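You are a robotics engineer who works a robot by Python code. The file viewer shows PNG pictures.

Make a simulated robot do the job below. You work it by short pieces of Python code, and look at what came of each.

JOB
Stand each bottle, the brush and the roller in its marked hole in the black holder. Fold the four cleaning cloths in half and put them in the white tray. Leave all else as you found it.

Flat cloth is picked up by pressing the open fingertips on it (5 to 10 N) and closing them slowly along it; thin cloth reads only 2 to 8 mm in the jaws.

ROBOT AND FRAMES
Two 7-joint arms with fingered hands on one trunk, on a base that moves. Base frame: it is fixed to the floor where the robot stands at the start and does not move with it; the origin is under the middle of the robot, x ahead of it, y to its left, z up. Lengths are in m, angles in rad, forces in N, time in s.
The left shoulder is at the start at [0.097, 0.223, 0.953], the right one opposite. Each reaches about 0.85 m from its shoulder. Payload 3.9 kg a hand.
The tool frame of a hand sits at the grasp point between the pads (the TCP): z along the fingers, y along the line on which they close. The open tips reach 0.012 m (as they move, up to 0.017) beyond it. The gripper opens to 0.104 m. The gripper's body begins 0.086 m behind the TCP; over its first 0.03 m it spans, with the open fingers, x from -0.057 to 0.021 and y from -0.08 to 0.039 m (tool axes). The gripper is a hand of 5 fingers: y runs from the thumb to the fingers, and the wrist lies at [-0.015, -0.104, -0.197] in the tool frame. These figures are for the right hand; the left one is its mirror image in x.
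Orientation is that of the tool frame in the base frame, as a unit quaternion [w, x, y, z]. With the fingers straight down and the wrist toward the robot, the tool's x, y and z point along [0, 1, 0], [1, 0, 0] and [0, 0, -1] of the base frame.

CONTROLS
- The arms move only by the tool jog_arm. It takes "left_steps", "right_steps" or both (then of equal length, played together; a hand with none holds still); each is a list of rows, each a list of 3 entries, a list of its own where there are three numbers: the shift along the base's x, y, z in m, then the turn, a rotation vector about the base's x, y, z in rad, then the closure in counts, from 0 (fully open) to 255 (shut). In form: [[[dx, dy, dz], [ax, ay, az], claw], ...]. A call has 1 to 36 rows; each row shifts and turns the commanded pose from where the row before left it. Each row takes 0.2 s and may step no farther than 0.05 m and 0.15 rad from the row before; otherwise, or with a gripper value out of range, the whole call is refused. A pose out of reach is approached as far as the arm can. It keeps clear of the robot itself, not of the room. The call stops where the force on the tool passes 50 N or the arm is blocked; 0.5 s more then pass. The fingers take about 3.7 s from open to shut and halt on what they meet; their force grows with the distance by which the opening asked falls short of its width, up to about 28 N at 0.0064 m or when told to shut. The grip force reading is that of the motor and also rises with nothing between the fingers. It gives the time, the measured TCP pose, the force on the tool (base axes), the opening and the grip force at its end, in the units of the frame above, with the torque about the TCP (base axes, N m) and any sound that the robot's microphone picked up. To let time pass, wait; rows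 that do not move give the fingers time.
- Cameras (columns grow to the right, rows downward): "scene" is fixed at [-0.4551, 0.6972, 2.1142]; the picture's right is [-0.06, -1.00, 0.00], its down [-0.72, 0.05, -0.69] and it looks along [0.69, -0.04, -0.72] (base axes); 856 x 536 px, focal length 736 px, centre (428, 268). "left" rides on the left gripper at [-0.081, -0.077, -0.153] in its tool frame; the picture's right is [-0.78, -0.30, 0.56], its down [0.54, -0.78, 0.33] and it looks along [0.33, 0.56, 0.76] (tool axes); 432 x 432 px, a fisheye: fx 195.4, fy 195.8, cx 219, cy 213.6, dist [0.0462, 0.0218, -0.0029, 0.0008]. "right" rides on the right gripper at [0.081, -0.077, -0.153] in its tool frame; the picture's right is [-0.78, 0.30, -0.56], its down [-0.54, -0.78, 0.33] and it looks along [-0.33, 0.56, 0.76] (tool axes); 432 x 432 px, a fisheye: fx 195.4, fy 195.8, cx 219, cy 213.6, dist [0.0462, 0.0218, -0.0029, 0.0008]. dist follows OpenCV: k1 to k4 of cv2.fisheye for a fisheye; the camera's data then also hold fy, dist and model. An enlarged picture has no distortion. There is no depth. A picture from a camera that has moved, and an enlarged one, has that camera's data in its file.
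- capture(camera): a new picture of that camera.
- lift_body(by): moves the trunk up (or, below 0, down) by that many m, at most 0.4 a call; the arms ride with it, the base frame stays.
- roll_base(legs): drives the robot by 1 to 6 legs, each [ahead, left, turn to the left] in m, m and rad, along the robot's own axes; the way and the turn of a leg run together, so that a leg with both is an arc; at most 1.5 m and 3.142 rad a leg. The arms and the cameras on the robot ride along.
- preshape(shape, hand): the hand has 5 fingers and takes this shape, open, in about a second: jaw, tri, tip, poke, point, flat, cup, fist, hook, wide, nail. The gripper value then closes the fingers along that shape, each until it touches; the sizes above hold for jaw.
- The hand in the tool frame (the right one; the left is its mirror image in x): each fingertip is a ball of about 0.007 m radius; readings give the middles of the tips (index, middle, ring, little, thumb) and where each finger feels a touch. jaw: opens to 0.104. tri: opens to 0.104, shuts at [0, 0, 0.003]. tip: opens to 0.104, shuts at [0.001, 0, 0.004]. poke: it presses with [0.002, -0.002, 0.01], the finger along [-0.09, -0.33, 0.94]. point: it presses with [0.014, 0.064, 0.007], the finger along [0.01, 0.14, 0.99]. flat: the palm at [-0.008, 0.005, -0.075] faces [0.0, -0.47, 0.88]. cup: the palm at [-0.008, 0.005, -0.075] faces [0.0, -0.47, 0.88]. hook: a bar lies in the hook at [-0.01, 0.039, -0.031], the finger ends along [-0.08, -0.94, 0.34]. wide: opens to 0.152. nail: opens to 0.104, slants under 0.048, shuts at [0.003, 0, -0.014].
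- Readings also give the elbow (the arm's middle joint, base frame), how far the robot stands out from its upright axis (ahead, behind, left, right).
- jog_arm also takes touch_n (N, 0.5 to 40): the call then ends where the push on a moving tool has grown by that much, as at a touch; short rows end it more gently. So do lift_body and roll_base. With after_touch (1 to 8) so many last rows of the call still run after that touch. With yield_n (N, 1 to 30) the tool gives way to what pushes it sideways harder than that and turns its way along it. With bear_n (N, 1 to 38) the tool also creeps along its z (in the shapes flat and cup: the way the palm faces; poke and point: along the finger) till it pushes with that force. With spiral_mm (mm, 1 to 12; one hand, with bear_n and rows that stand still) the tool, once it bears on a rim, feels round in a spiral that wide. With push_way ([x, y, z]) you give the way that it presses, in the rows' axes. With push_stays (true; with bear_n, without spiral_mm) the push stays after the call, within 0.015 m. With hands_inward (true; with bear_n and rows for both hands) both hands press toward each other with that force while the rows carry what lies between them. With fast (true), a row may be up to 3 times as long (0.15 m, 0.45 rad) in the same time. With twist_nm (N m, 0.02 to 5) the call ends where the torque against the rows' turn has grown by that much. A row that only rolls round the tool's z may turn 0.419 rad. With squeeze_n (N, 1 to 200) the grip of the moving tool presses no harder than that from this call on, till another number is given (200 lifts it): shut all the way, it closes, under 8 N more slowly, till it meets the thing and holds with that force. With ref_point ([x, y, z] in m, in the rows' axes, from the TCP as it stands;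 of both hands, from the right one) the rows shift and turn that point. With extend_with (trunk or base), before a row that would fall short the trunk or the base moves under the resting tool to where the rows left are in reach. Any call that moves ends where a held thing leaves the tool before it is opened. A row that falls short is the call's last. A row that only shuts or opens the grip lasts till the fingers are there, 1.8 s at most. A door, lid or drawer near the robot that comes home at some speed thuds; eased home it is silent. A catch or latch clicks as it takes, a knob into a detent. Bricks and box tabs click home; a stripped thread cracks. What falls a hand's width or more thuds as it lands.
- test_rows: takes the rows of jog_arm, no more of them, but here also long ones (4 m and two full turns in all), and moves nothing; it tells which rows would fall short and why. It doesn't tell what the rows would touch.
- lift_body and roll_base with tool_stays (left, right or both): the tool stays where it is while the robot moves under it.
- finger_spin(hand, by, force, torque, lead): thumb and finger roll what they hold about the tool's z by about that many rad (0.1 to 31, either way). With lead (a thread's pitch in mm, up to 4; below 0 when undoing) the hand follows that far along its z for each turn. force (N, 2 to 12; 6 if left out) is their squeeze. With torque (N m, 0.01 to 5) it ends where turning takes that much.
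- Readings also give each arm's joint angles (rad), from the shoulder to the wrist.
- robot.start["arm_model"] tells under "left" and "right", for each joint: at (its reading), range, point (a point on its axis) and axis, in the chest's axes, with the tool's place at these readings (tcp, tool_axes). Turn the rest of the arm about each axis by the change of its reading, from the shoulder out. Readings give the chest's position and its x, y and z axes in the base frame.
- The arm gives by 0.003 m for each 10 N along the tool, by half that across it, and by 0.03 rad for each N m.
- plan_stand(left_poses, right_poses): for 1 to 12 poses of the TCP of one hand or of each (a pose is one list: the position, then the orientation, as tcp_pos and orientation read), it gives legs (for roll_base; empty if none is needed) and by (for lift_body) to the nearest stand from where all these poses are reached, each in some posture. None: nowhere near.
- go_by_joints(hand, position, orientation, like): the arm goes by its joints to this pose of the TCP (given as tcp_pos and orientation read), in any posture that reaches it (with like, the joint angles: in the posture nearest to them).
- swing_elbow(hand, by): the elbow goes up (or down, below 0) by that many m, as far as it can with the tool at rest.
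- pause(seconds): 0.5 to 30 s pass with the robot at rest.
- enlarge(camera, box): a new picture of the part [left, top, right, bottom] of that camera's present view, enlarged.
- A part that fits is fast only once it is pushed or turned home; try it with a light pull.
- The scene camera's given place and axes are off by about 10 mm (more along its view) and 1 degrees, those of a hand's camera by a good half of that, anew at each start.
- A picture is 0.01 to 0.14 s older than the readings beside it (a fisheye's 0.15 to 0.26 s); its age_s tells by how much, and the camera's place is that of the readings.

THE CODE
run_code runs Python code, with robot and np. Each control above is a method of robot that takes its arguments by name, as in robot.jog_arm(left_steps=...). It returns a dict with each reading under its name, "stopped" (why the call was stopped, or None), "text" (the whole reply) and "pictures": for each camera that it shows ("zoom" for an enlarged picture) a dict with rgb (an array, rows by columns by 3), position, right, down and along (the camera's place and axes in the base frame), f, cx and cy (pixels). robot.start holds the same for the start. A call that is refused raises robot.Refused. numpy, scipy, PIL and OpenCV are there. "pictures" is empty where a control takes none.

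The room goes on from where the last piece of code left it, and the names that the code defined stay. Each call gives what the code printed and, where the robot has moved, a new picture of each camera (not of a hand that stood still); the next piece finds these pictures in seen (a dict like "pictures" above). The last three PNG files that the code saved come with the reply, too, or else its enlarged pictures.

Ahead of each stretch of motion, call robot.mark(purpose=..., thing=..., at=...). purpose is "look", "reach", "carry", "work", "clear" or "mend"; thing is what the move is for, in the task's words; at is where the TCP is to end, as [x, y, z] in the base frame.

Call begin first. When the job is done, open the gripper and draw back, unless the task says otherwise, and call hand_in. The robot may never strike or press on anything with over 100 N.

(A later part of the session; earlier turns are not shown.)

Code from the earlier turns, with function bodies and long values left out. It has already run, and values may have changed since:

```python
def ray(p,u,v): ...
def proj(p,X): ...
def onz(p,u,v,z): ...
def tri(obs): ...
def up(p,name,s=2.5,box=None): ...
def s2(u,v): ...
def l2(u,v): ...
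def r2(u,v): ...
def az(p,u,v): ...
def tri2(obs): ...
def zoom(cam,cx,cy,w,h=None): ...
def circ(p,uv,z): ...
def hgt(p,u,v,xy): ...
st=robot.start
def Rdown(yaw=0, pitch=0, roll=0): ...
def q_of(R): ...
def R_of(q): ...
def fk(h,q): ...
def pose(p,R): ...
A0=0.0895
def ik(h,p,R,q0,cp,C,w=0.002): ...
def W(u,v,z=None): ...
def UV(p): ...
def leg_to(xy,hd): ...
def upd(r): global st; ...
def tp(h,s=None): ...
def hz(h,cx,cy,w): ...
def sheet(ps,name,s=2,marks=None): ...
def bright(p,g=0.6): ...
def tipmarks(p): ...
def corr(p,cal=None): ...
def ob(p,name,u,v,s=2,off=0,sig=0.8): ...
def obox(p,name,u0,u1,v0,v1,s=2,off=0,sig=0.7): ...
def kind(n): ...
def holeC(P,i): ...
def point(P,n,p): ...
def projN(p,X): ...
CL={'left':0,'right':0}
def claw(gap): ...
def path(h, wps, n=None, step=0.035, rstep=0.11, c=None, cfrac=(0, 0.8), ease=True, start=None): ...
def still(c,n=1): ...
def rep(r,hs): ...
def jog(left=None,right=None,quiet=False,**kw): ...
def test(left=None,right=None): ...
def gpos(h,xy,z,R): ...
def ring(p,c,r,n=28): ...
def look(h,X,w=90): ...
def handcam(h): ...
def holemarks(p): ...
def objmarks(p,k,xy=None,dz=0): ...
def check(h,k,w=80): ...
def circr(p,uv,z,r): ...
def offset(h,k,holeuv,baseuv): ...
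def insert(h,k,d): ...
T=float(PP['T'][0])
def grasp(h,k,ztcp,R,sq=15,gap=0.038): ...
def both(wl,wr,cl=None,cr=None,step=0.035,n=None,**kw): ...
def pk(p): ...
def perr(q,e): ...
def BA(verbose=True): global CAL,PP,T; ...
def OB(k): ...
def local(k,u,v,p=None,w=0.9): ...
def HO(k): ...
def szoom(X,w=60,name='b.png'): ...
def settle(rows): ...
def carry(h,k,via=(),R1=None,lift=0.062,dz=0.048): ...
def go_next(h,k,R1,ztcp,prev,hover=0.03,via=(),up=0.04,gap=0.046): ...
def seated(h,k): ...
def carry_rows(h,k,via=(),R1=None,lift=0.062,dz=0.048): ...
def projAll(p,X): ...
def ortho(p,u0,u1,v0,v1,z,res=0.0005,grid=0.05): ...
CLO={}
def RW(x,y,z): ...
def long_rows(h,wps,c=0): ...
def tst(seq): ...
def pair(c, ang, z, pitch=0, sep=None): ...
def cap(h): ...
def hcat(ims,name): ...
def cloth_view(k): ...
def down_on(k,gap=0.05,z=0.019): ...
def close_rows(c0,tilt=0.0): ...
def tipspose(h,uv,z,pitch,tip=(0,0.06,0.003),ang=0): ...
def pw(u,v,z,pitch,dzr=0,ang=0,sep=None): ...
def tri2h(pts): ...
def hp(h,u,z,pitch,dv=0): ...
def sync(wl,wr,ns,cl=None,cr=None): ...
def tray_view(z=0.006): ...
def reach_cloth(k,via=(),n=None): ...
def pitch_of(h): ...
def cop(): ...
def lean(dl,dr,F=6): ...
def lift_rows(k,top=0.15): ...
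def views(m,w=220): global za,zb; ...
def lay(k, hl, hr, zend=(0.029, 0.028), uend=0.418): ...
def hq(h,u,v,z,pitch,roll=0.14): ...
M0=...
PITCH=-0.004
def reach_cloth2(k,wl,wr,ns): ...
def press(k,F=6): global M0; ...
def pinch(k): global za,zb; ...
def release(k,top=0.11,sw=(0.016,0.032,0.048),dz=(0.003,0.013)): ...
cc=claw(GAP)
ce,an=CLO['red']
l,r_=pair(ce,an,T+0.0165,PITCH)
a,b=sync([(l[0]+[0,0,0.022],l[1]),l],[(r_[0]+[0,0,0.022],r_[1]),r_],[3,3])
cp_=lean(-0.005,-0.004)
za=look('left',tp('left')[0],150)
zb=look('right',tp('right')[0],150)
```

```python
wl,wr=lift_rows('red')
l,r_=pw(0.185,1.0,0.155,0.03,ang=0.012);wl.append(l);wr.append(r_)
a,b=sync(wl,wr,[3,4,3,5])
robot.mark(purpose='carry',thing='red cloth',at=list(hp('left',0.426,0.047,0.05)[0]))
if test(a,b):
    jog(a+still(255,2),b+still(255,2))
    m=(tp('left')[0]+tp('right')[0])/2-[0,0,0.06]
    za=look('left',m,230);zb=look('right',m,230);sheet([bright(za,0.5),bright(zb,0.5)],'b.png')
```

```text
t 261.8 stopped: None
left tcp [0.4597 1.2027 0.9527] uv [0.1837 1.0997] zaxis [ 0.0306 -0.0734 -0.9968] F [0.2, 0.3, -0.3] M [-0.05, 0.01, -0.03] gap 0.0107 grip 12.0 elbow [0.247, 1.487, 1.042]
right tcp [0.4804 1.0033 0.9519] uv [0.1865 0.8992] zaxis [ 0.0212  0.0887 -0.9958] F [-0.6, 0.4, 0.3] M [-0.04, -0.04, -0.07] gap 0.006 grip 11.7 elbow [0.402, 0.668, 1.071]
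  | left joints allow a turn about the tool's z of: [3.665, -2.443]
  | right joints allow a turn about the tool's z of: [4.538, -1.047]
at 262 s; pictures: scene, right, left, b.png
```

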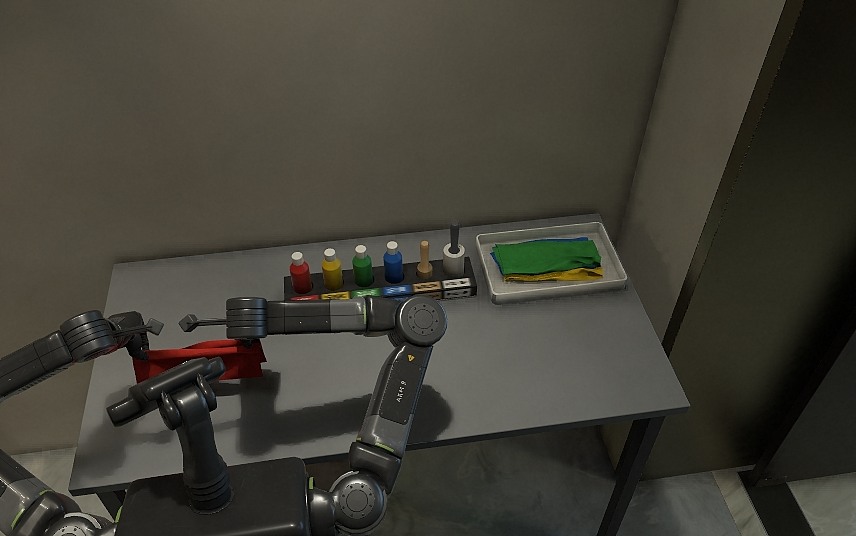

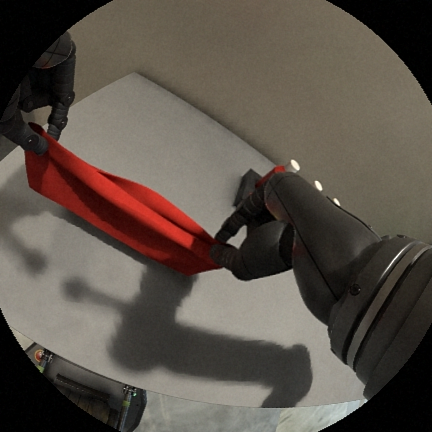

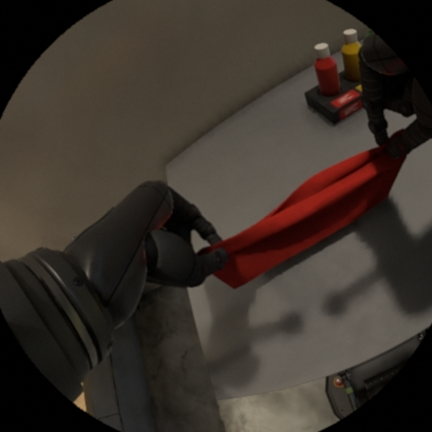

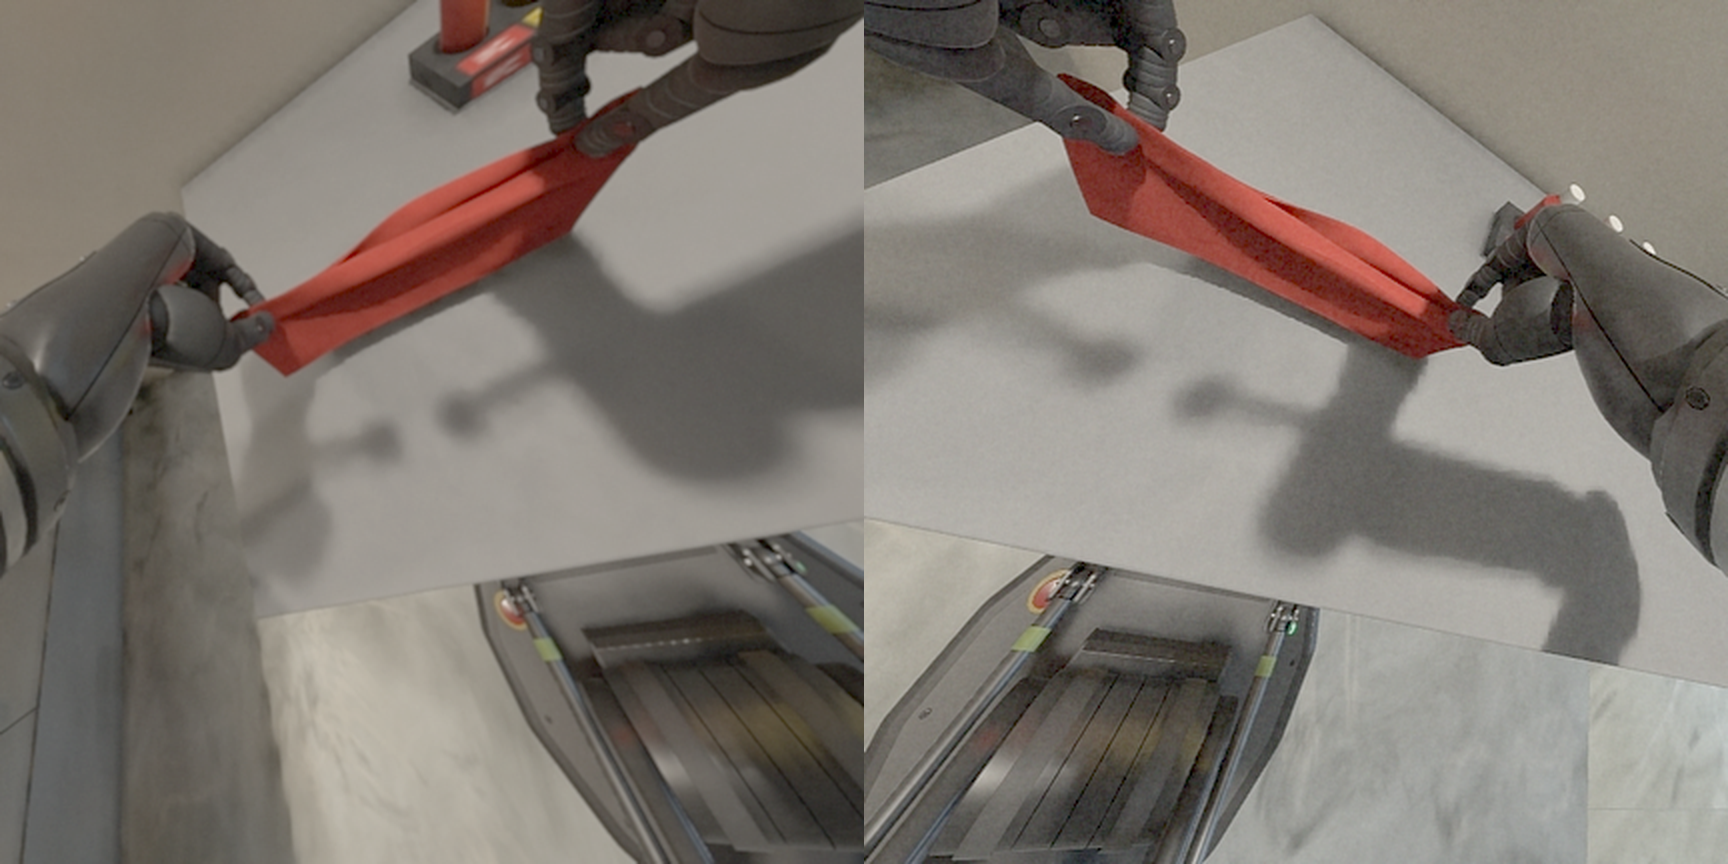

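```python
r=upd(robot.roll_base(legs=[leg_to(W(-0.294,0.335)[:2],A0)]));rep(r,['left','right'])
b0=UV(np.r_[st['robot x, y, heading'][:2],0]);print(st['robot x, y, heading'],b0)
if not r['stopped']:
    wl=[];wr=[]
    l,r_=pw(0.32,0.225,0.178,0.16);wl.append(l);wr.append(r_)
    for (u,z,p) in [(0.45,0.17,0.31),(0.510,0.136,0.38)]:
        wl.append(hp('left',u,z,p));wr.append(hp('right',u,z,p))
    a,b=sync(wl,wr,[8,6,5])
    pl=tp('left')[0]+np.cumsum([x[0] for x in a],0);pq=tp('right')[0]+np.cumsum([x[0] for x in b],0)
    for x,y in zip(pl[::3],pq[::3]): print(UV(x)-[0,0,T],UV(y)-[0,0,T],np.linalg.norm(x-y).round(4))
    if test(a,b):
        jog(a+still(255,3),b+still(255,3));views((tp('left')[0]+tp('right')[0])/2-[0,0,0.06],230)
```

```text
t 266.8 stopped: None
left tcp [0.5206 0.5992 0.9532] uv [0.1904 0.4932] zaxis [ 0.0299 -0.0709 -0.997 ] F [-0.2, 0.1, -0.2] M [-0.02, -0.02, 0.0] gap 0.0107 grip 11.9 elbow [0.313, 0.889, 1.043]
right tcp [0.538  0.3996 0.9518] uv [0.1899 0.2928] zaxis [ 0.0234  0.0899 -0.9957] F [-0.3, 0.4, -0.1] M [-0.03, -0.03, -0.06] gap 0.006 grip 11.9 elbow [0.453, 0.068, 1.071]
[0.0536, 0.3952, 0.088] [-0.2929  0.3317  0.    ]
[0.2039 0.4635 0.1593] [0.2035 0.2632 0.1582] 0.2003
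[0.2489 0.3854 0.1715] [0.2487 0.1853 0.1711] 0.2001
[0.301  0.334  0.1776] [0.301  0.134  0.1775] 0.2
[0.3641 0.3122 0.1769] [0.3642 0.1122 0.1769] 0.2
[0.4324 0.2982 0.1722] [0.4324 0.0982 0.1722] 0.2
[0.4785 0.294  0.1609] [0.4785 0.094  0.1609] 0.2
[0.51  0.296 0.136] [0.51  0.096 0.136] 0.2
t 272.4 stopped: None
left tcp [0.8555 0.4335 0.9346] uv [0.5092 0.2982] zaxis [ 0.3726 -0.0493 -0.9267] F [0.2, -0.1, -0.2] M [0.01, 0.01, 0.0] gap 0.0106 grip 12.0 elbow [0.452, 0.643, 1.024]
right tcp [0.8737 0.2344 0.9351] uv [0.5095 0.0983] zaxis [ 0.3609  0.111  -0.926 ] F [-0.3, 0.6, 0.1] M [-0.06, 0.0, -0.08] gap 0.0062 grip 12.3 elbow [0.459, 0.035, 0.989]
  | left joints allow a turn about the tool's z of: [0.873, -0.524]
  | right joints allow a turn about the tool's z of: [1.396, -0.175]
at 274 s; pictures: scene, right, left, b.png, c.png
```

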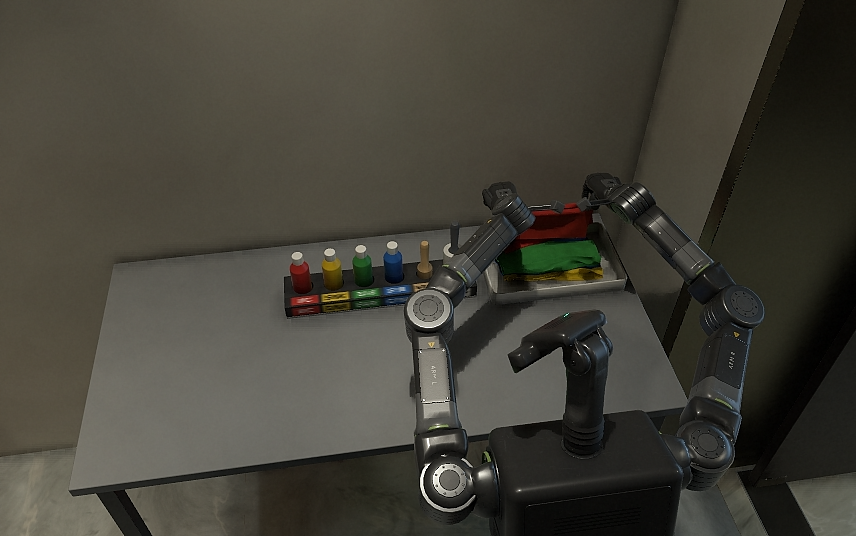

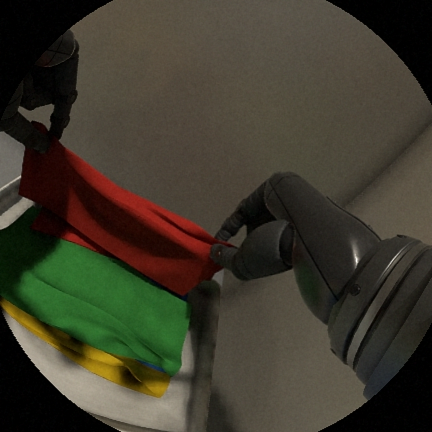

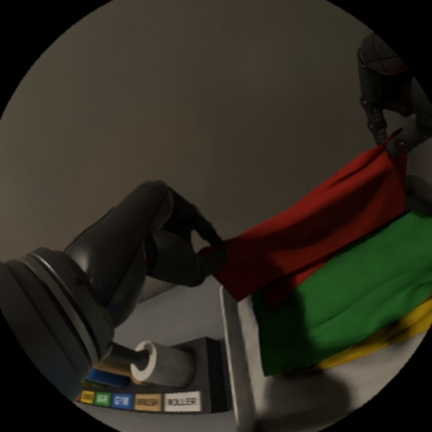

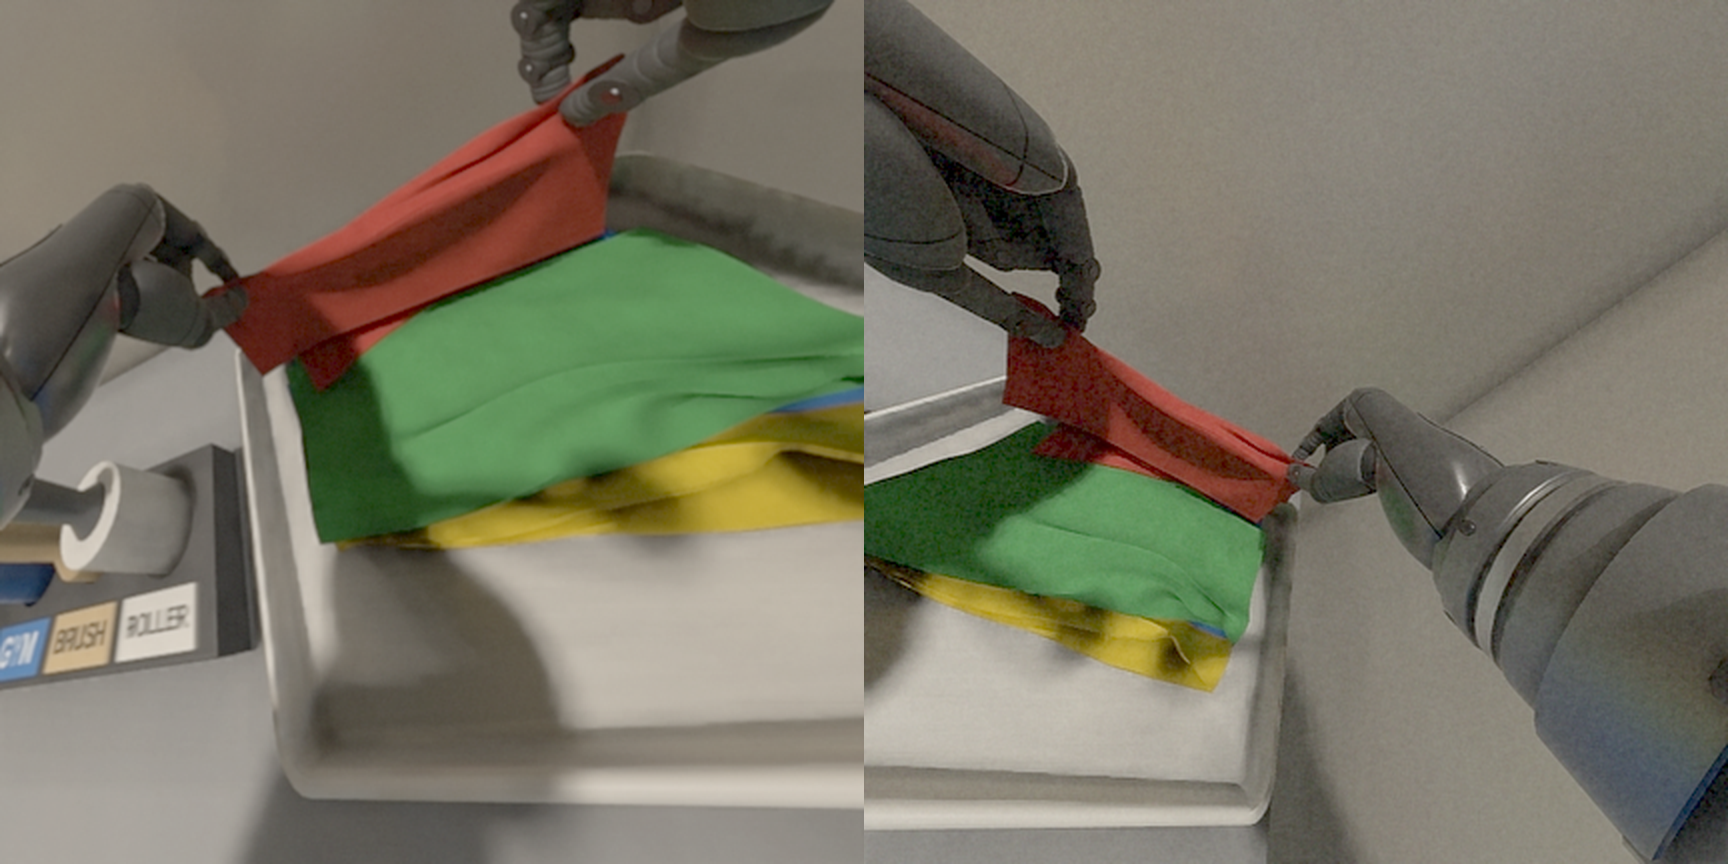

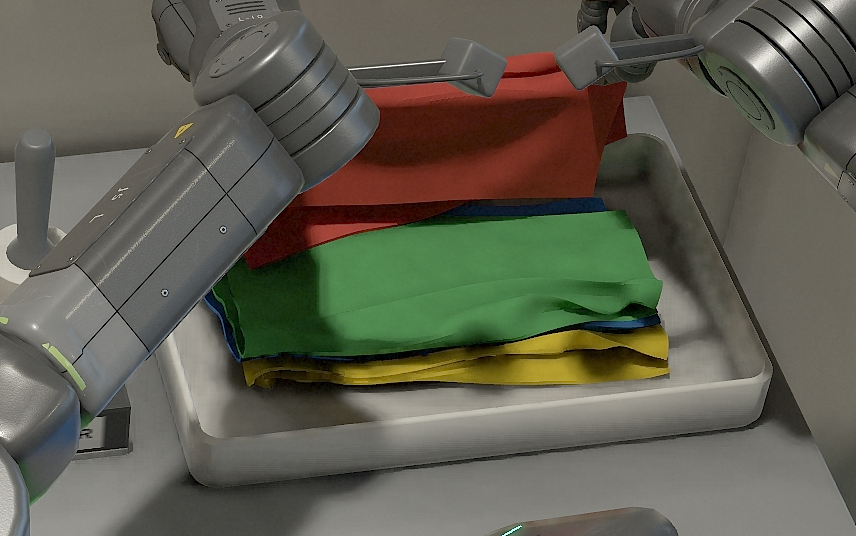

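```python
tri2h([('near LL',(262,374),(1002,403)),('far LL',(320,391),(1033,453)),('near LR',(605,236),(1259,524)),('TR',(623,55),(1316,466)),('TL',(204,294),(1014,294))])
zs=szoom(W(0.51,0.08,T+0.08),70,'c.png')
z1=look('left',W(0.505,0.07,T+0.08),90);z2=look('right',W(0.505,0.31,T+0.07),110);sheet([bright(z1,0.5),bright(z2,0.5)],'a.png')
z3=look('left',W(0.505,0.31,T+0.08),110);z4=look('right',W(0.505,0.07,T+0.09),90);sheet([bright(z3,0.5),bright(z4,0.5)],'d.png')
```

```text
near LL [0.5014 0.3348 0.0404] [0.0009, 0.0009]
far LL [0.4837 0.2985 0.0165] [0.0003, 0.0003]
near LR [ 0.5174  0.0691 -0.001 ] [0.0018, 0.0018]
TR [0.5021 0.0882 0.1495] [0.0015, 0.0015]
TL [0.5003 0.3097 0.1501] [0.0006, 0.0006]
at 274 s; pictures: c.png, a.png, d.png
```

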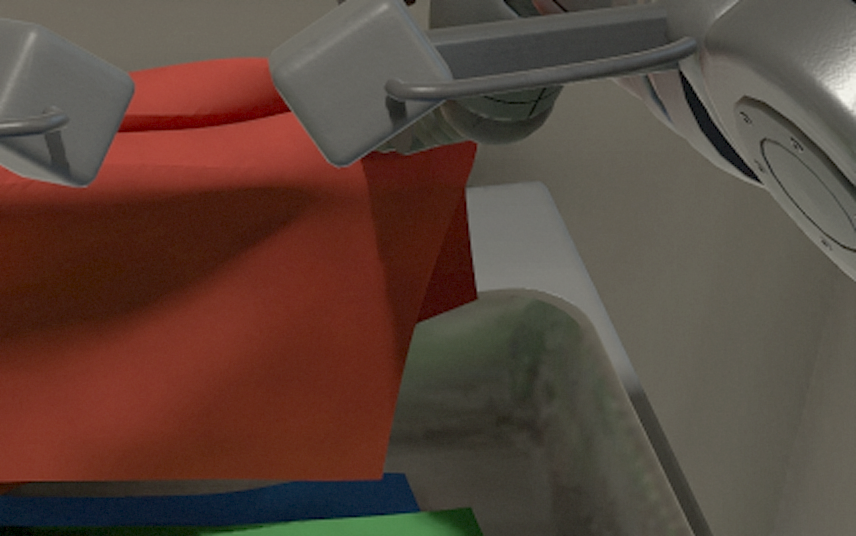

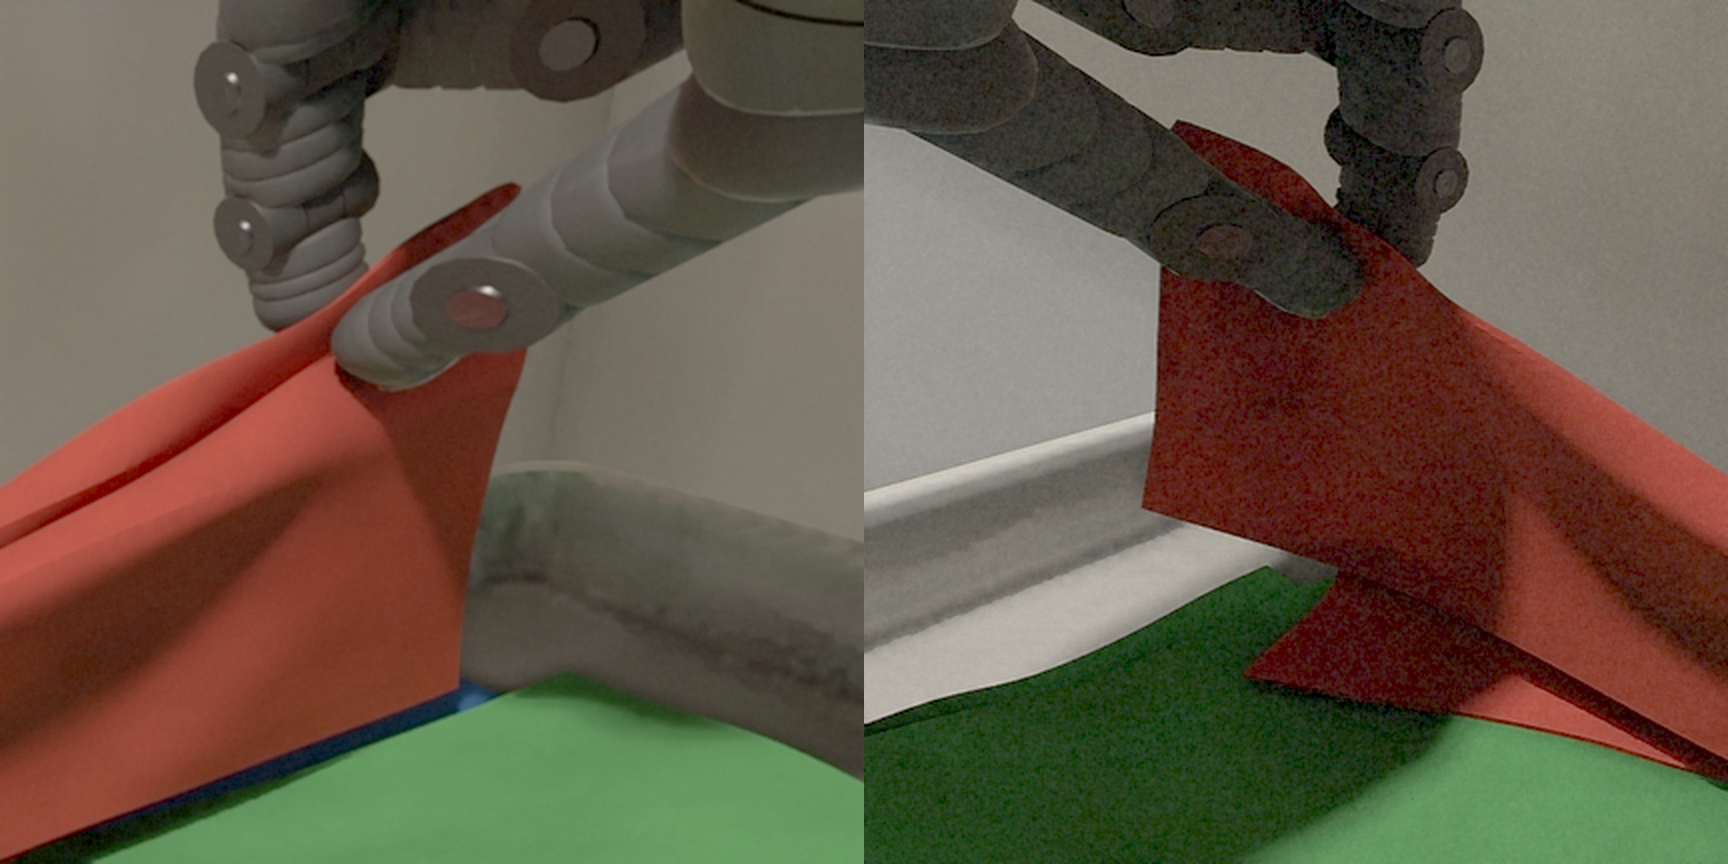

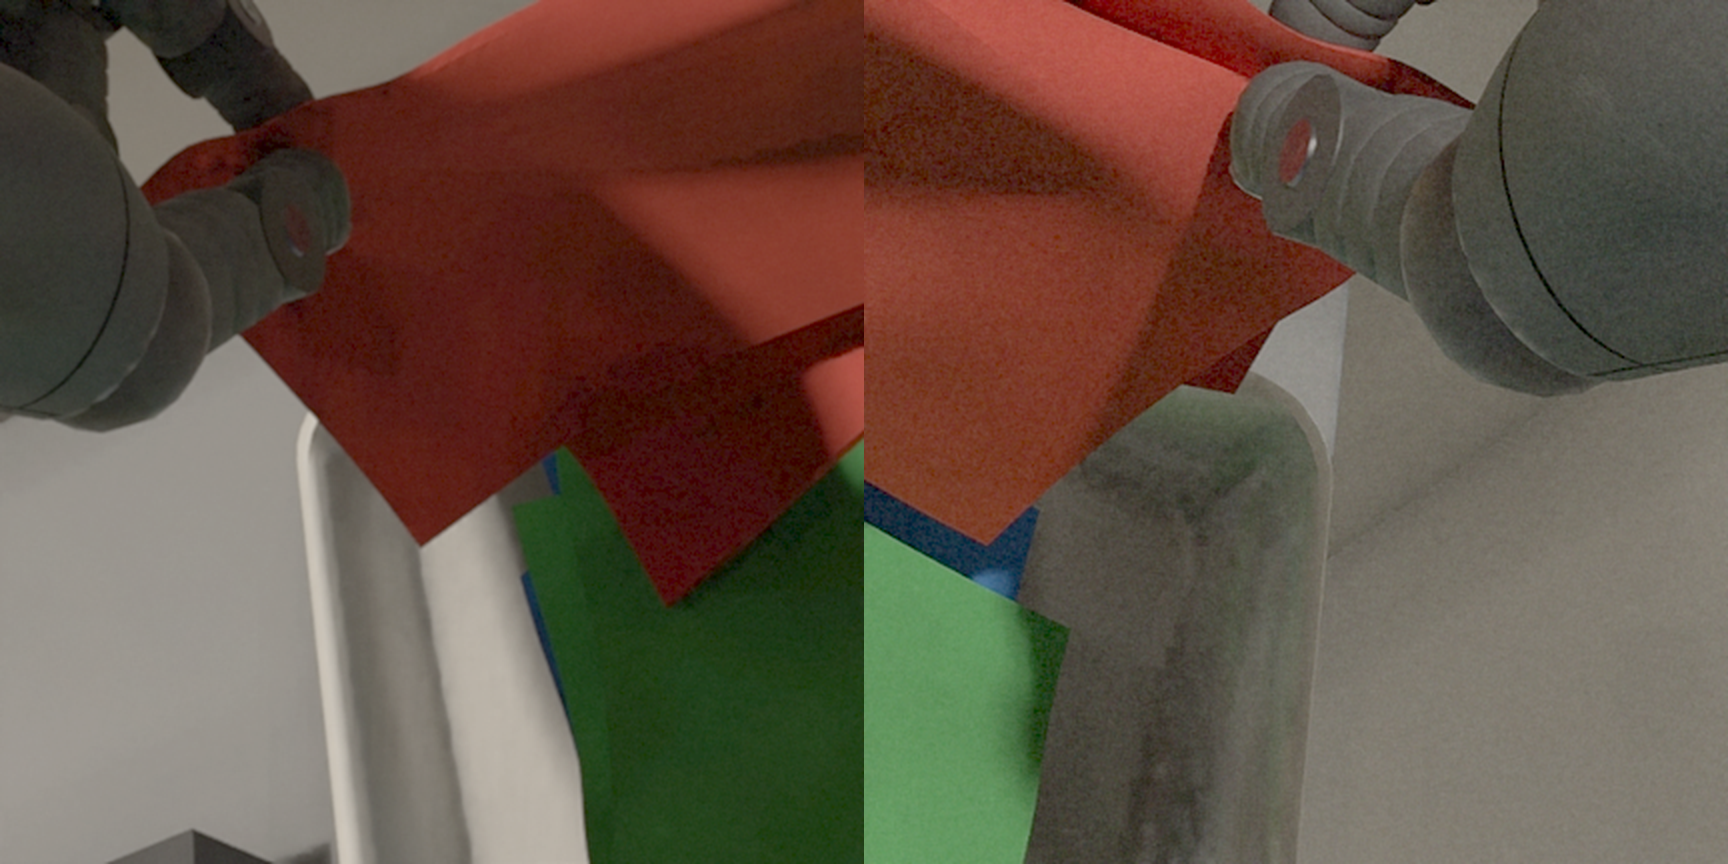

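```python
q1,q2,q3,q4,qs=[corr(z) for z in (z1,z2,z3,z4,zs)]
def T3(n,obs):
    X,e=tri(obs);print(n,UV(X)-[0,0,T],e);return UV(X)-[0,0,T]
nLL=T3('near LL',[(q2,(1142-864)/2,506/2),(q3,421/2,547/2)])
fLL=T3('far LL',[(q2,(1244-864)/2,676/2),(q3,669/2,605/2)])
nLR=T3('near LR',[(q1,459/2,686/2),(q4,(988-864)/2,545/2)])
nLR=T3('near LR+s',[(q1,459/2,686/2),(q4,(988-864)/2,545/2),(qs,383,480)])
fLR=T3('far LR',[(q4,(1234-864)/2,393/2),(qs,477,299)])
T3('green far R',[(q1,570/2,673/2),(q4,(1070-864)/2,629/2)])
print(zs['rgb'].shape,z1['rgb'].shape)
```

```text
near LL [0.4977 0.3318 0.0441] [0.0005, 0.0005]
far LL [0.48   0.2951 0.0253] [0.0002, 0.0002]
near LR [0.5018 0.0849 0.0307] [0.0001, 0.0001]
near LR+s [0.5032 0.0836 0.028 ] [0.0003, 0.0004, 0.0002]
far LR [0.5298 0.0589 0.0511] [0.0, 0.0]
green far R [0.5002 0.0649 0.0209] [0.0004, 0.0004]
(536, 856, 3) (432, 432, 3)
at 274 s; pictures: none, as the robot has not moved
```

```python
wl=[];wr=[]
for (u,v,z,p) in [(0.485,0.198,0.17,0.34),(0.38,0.215,0.18,0.2),(0.29,0.245,0.155,0.1),(0.262,0.25,0.105,0.08),(0.215,0.25,0.055,0.05),(0.165,0.25,0.022,0.02)]:
    l,r_=pw(u,v,z,p);wl.append(l);wr.append(r_)
a,b=sync(wl,wr,[3,5,5,4,5,5])
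robot.mark(purpose='mend',thing='red cloth',at=list(wl[-1][0]))
def tview(u0,u1,v0,v1,z=0.003,res=0.0005,name='a.png'):
    hcat([ortho(cap(h),u0,u1,v0,v1,T+z,res=res)[0] for h in ['left','right']],name)
if test(a,b):
    jog(a+still(255,2),b+still(255,2));tview(0.1,0.36,0.07,0.43);szoom(W(0.33,0.23,T+0.02),260,'c.png')
```

```text
t 280.1 stopped: None
left tcp [0.5085 0.4541 0.8214] uv [0.1654 0.3497] zaxis [ 0.0302 -0.0708 -0.997 ] F [0.0, 0.3, 0.0] M [-0.03, 0.0, -0.01] gap 0.0106 grip 12.2 elbow [0.42, 0.776, 1.013]
right tcp [0.526  0.2551 0.8218] uv [0.1651 0.1499] zaxis [ 0.0146  0.0869 -0.9961] F [-0.4, 0.4, 0.8] M [-0.04, -0.03, -0.06] gap 0.0063 grip 12.2 elbow [0.361, -0.0791, 0.972]
  | left joints allow a turn about the tool's z of: [4.363, -2.094]
  | right joints allow a turn about the tool's z of: [5.236, -0.873]
at 280 s; pictures: scene, right, left, a.png, c.png
```

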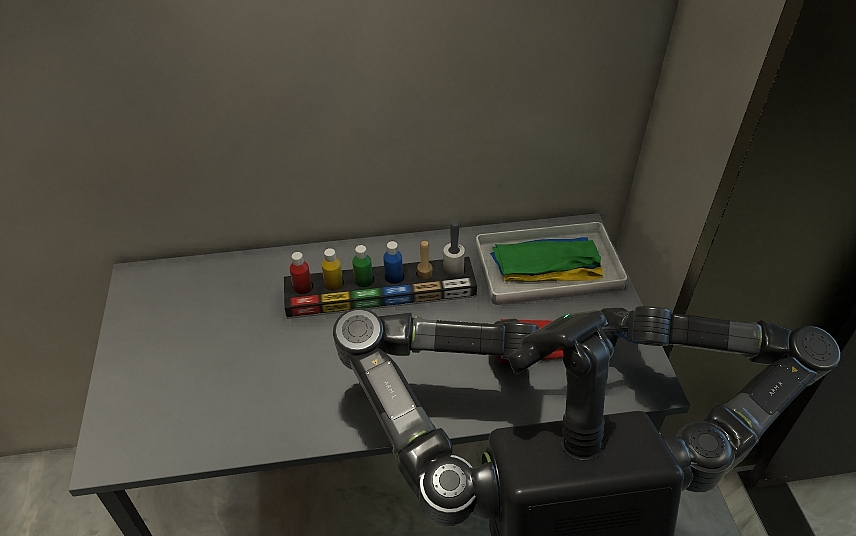

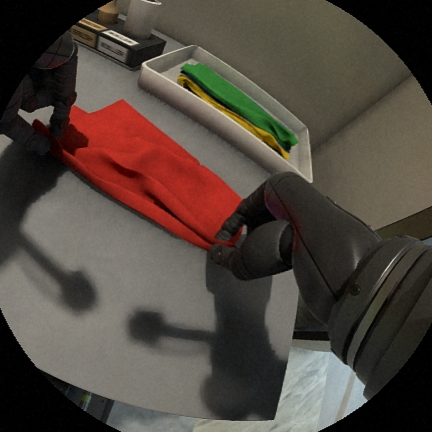

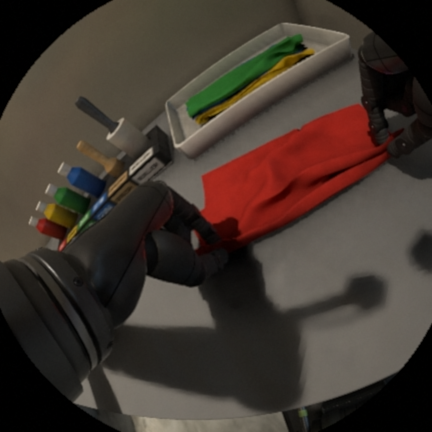

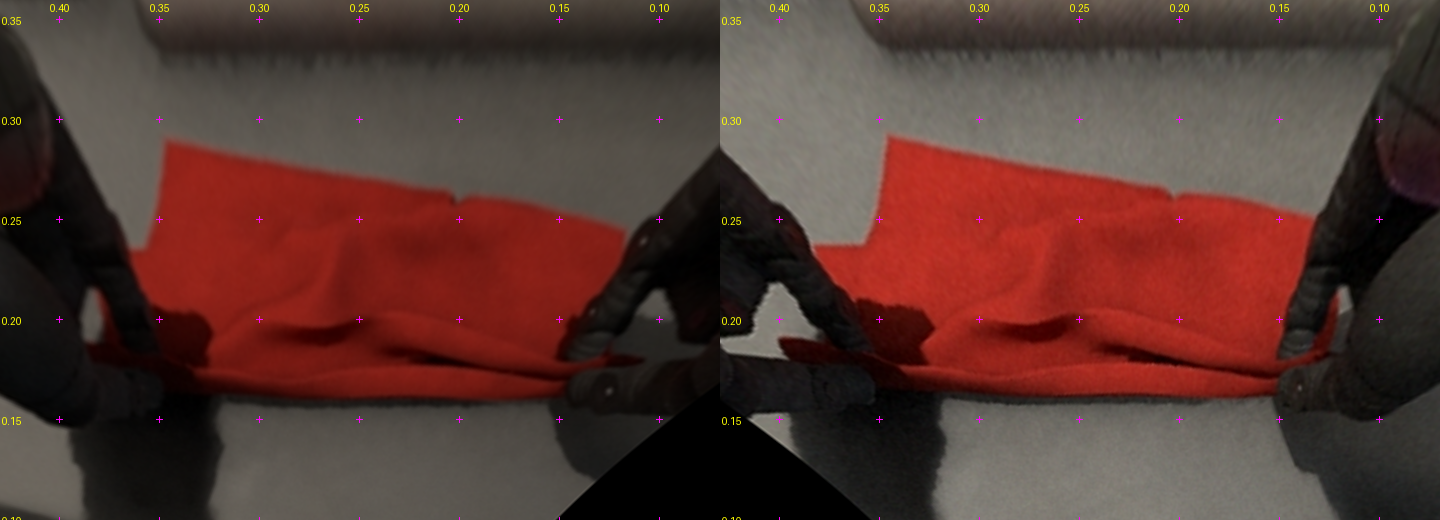

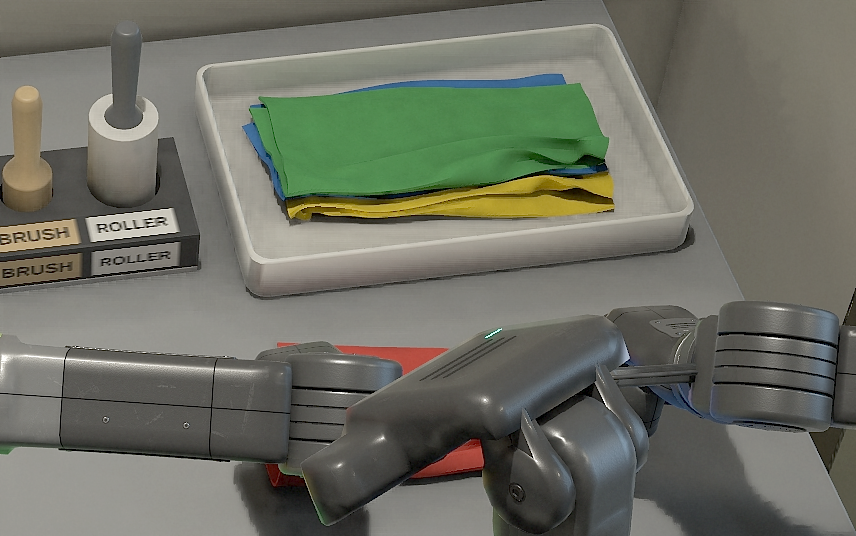

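```python
co=claw(0.036)
wl=[hq('left',0.160,0.350,0.034,0.01,0.08),hq('left',0.168,0.345,0.06,0.0,0.08),hq('left',0.205,0.338,0.075,0.0,0.08)]
wr=[hq('right',0.160,0.150,0.034,0.01,0.08),hq('right',0.168,0.145,0.06,0.0,0.08),hq('right',0.195,0.130,0.075,0.0,0.08)]
a,b=sync(wl,wr,[2,2,3])
for r in a+b: r[2]=co
robot.mark(purpose='mend',thing='red cloth',at=list(wl[-1][0]))
if test(a,b):
    jog(still(co,1),still(co,1),quiet=True)
    jog(a+still(co,2),b+still(co,2));tview(0.1,0.36,0.07,0.43)
    za=look('left',W(0.22,0.16,T),110);zb=look('right',W(0.22,0.33,T),110);sheet([bright(za,0.5),bright(zb,0.5)],'b.png')
```

```text
t 283.5 stopped: None
left tcp [0.5482 0.4459 0.8738] uv [0.2042 0.338 ] zaxis [ 0.0066 -0.0818 -0.9966] F [0.0, 0.0, -0.1] M [0.01, -0.01, 0.01] gap 0.0339 grip 0.2 elbow [0.418, 0.768, 1.037]
right tcp [0.5568 0.2377 0.8737] uv [0.1942 0.1299] zaxis [-0.0078  0.0775 -0.997 ] F [-0.7, 0.3, 0.2] M [-0.04, -0.07, -0.07] gap 0.0386 grip 0.1 elbow [0.36, -0.079, 0.991]
  | left joints allow a turn about the tool's z of: [4.014, -2.269]
  | right joints allow a turn about the tool's z of: [5.236, -0.698]
at 284 s; pictures: scene, right, left, a.png, b.png
```

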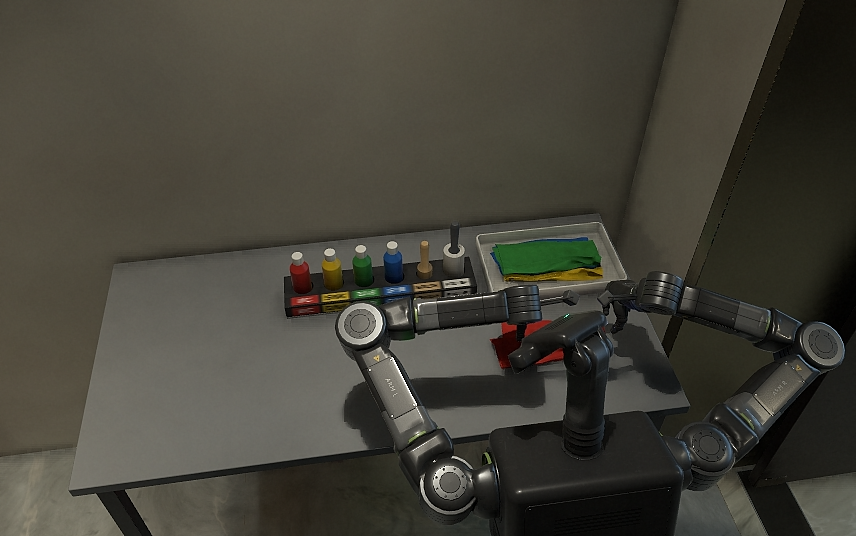

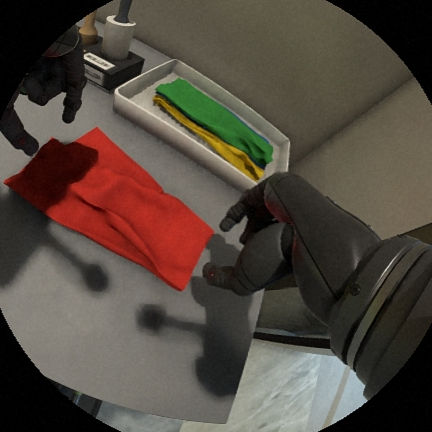

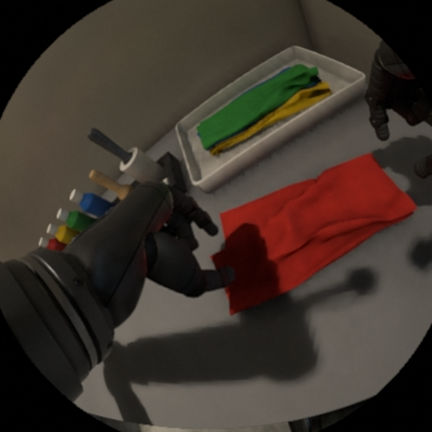

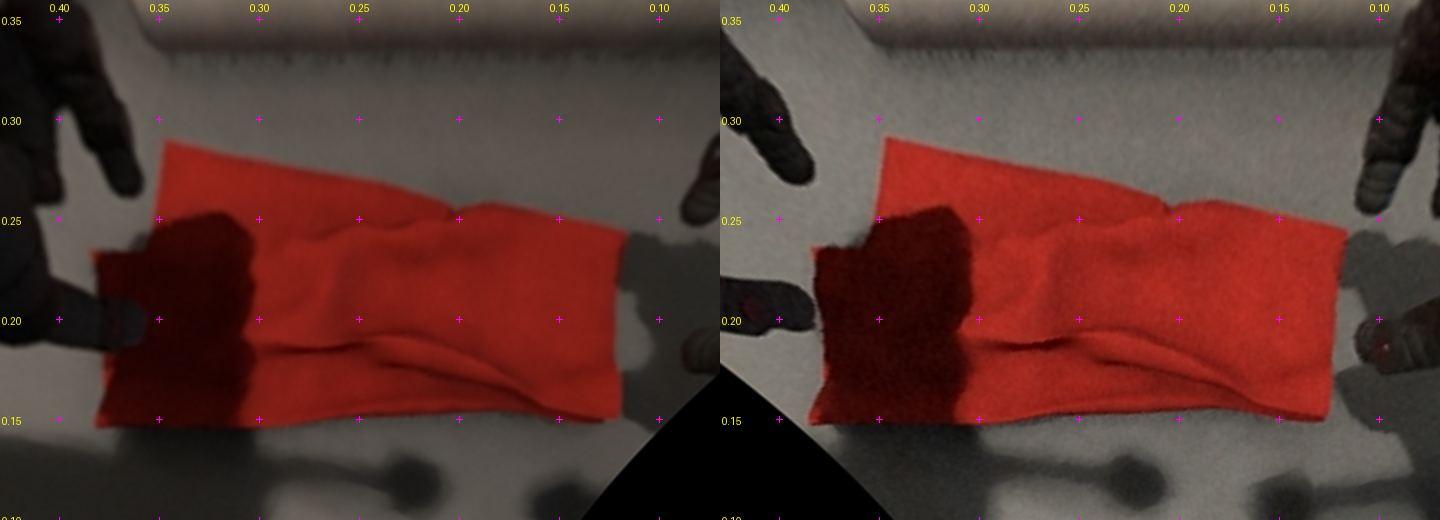

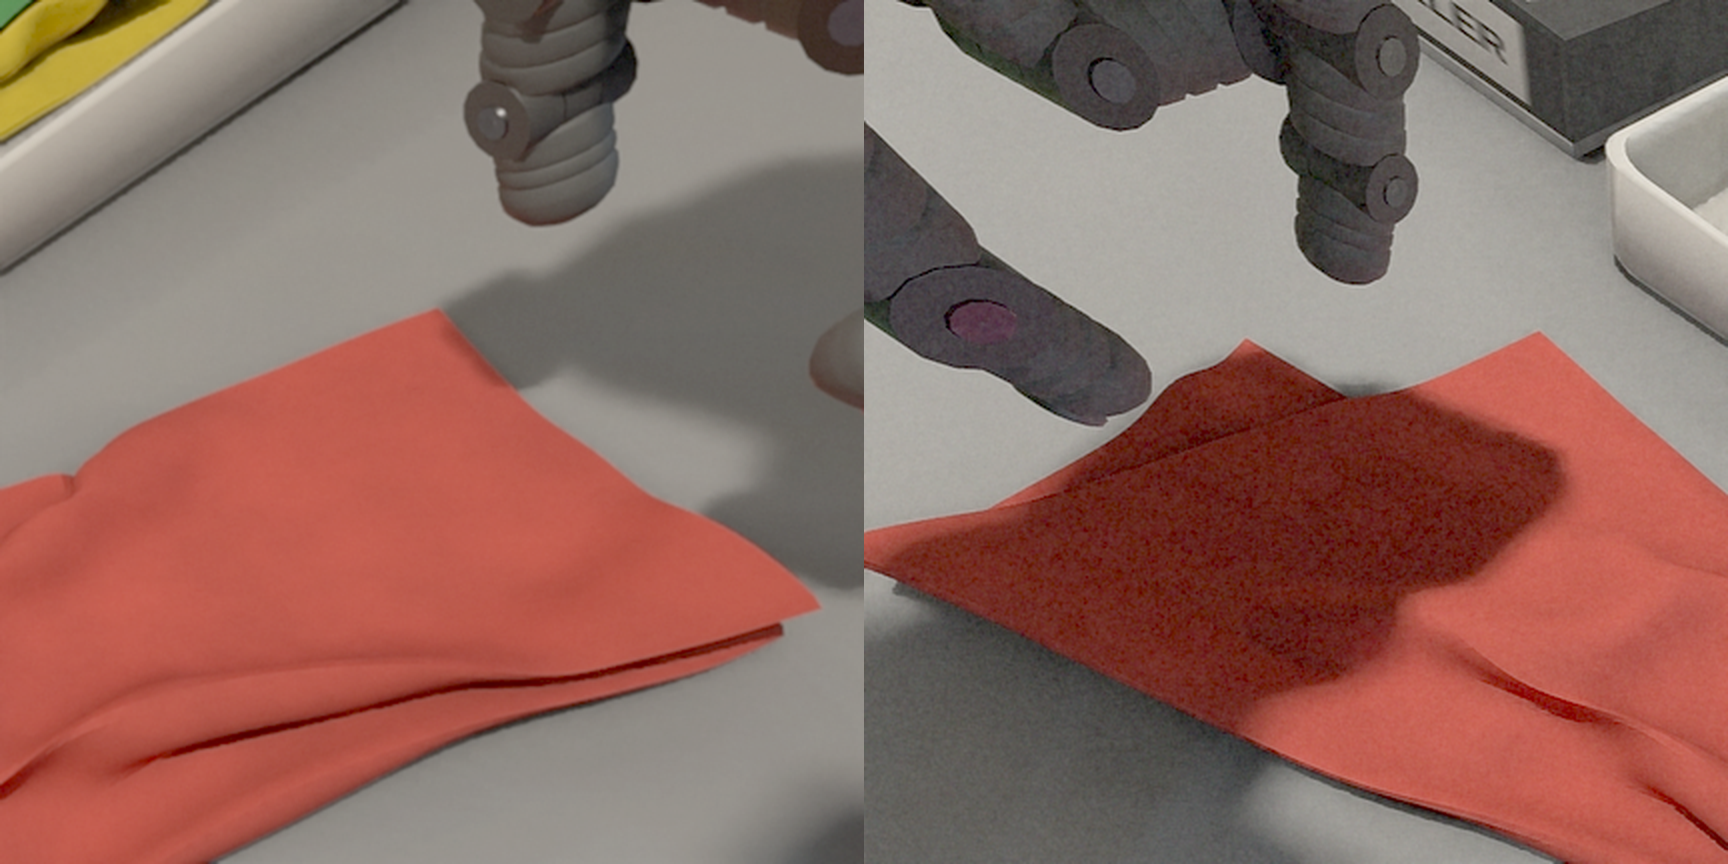

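```python
def enh(z,g=1.0):
    z=dict(z);a=z['rgb'].astype(float);r=a[...,0];lo,hi=np.percentile(r,2),np.percentile(r,99.5)
    z['rgb']=np.clip((a-lo*0.8)/(hi-lo*0.8)*255,0,255).astype(np.uint8);return z
za=look('left',W(0.245,0.22,T),45);zb=look('right',W(0.245,0.22,T),55);sheet([enh(za),enh(zb)],'b.png')
z1=look('left',W(0.21,0.14,T),55);z2=look('right',W(0.21,0.14,T),80);sheet([enh(z1),enh(z2)],'c.png')
q=[]
for h in ('left','right'):
    z=look(h,W(0.215,0.25,T),200 if h=='left' else 210);z['hand']=h;z['tp']=tp(h);q.append(ortho(enh(z),0.13,0.31,0.10,0.40,T+0.004,res=0.00035)[0])
hcat(q,'a.png')
```

```text
at 284 s; pictures: b.png, c.png, a.png
```

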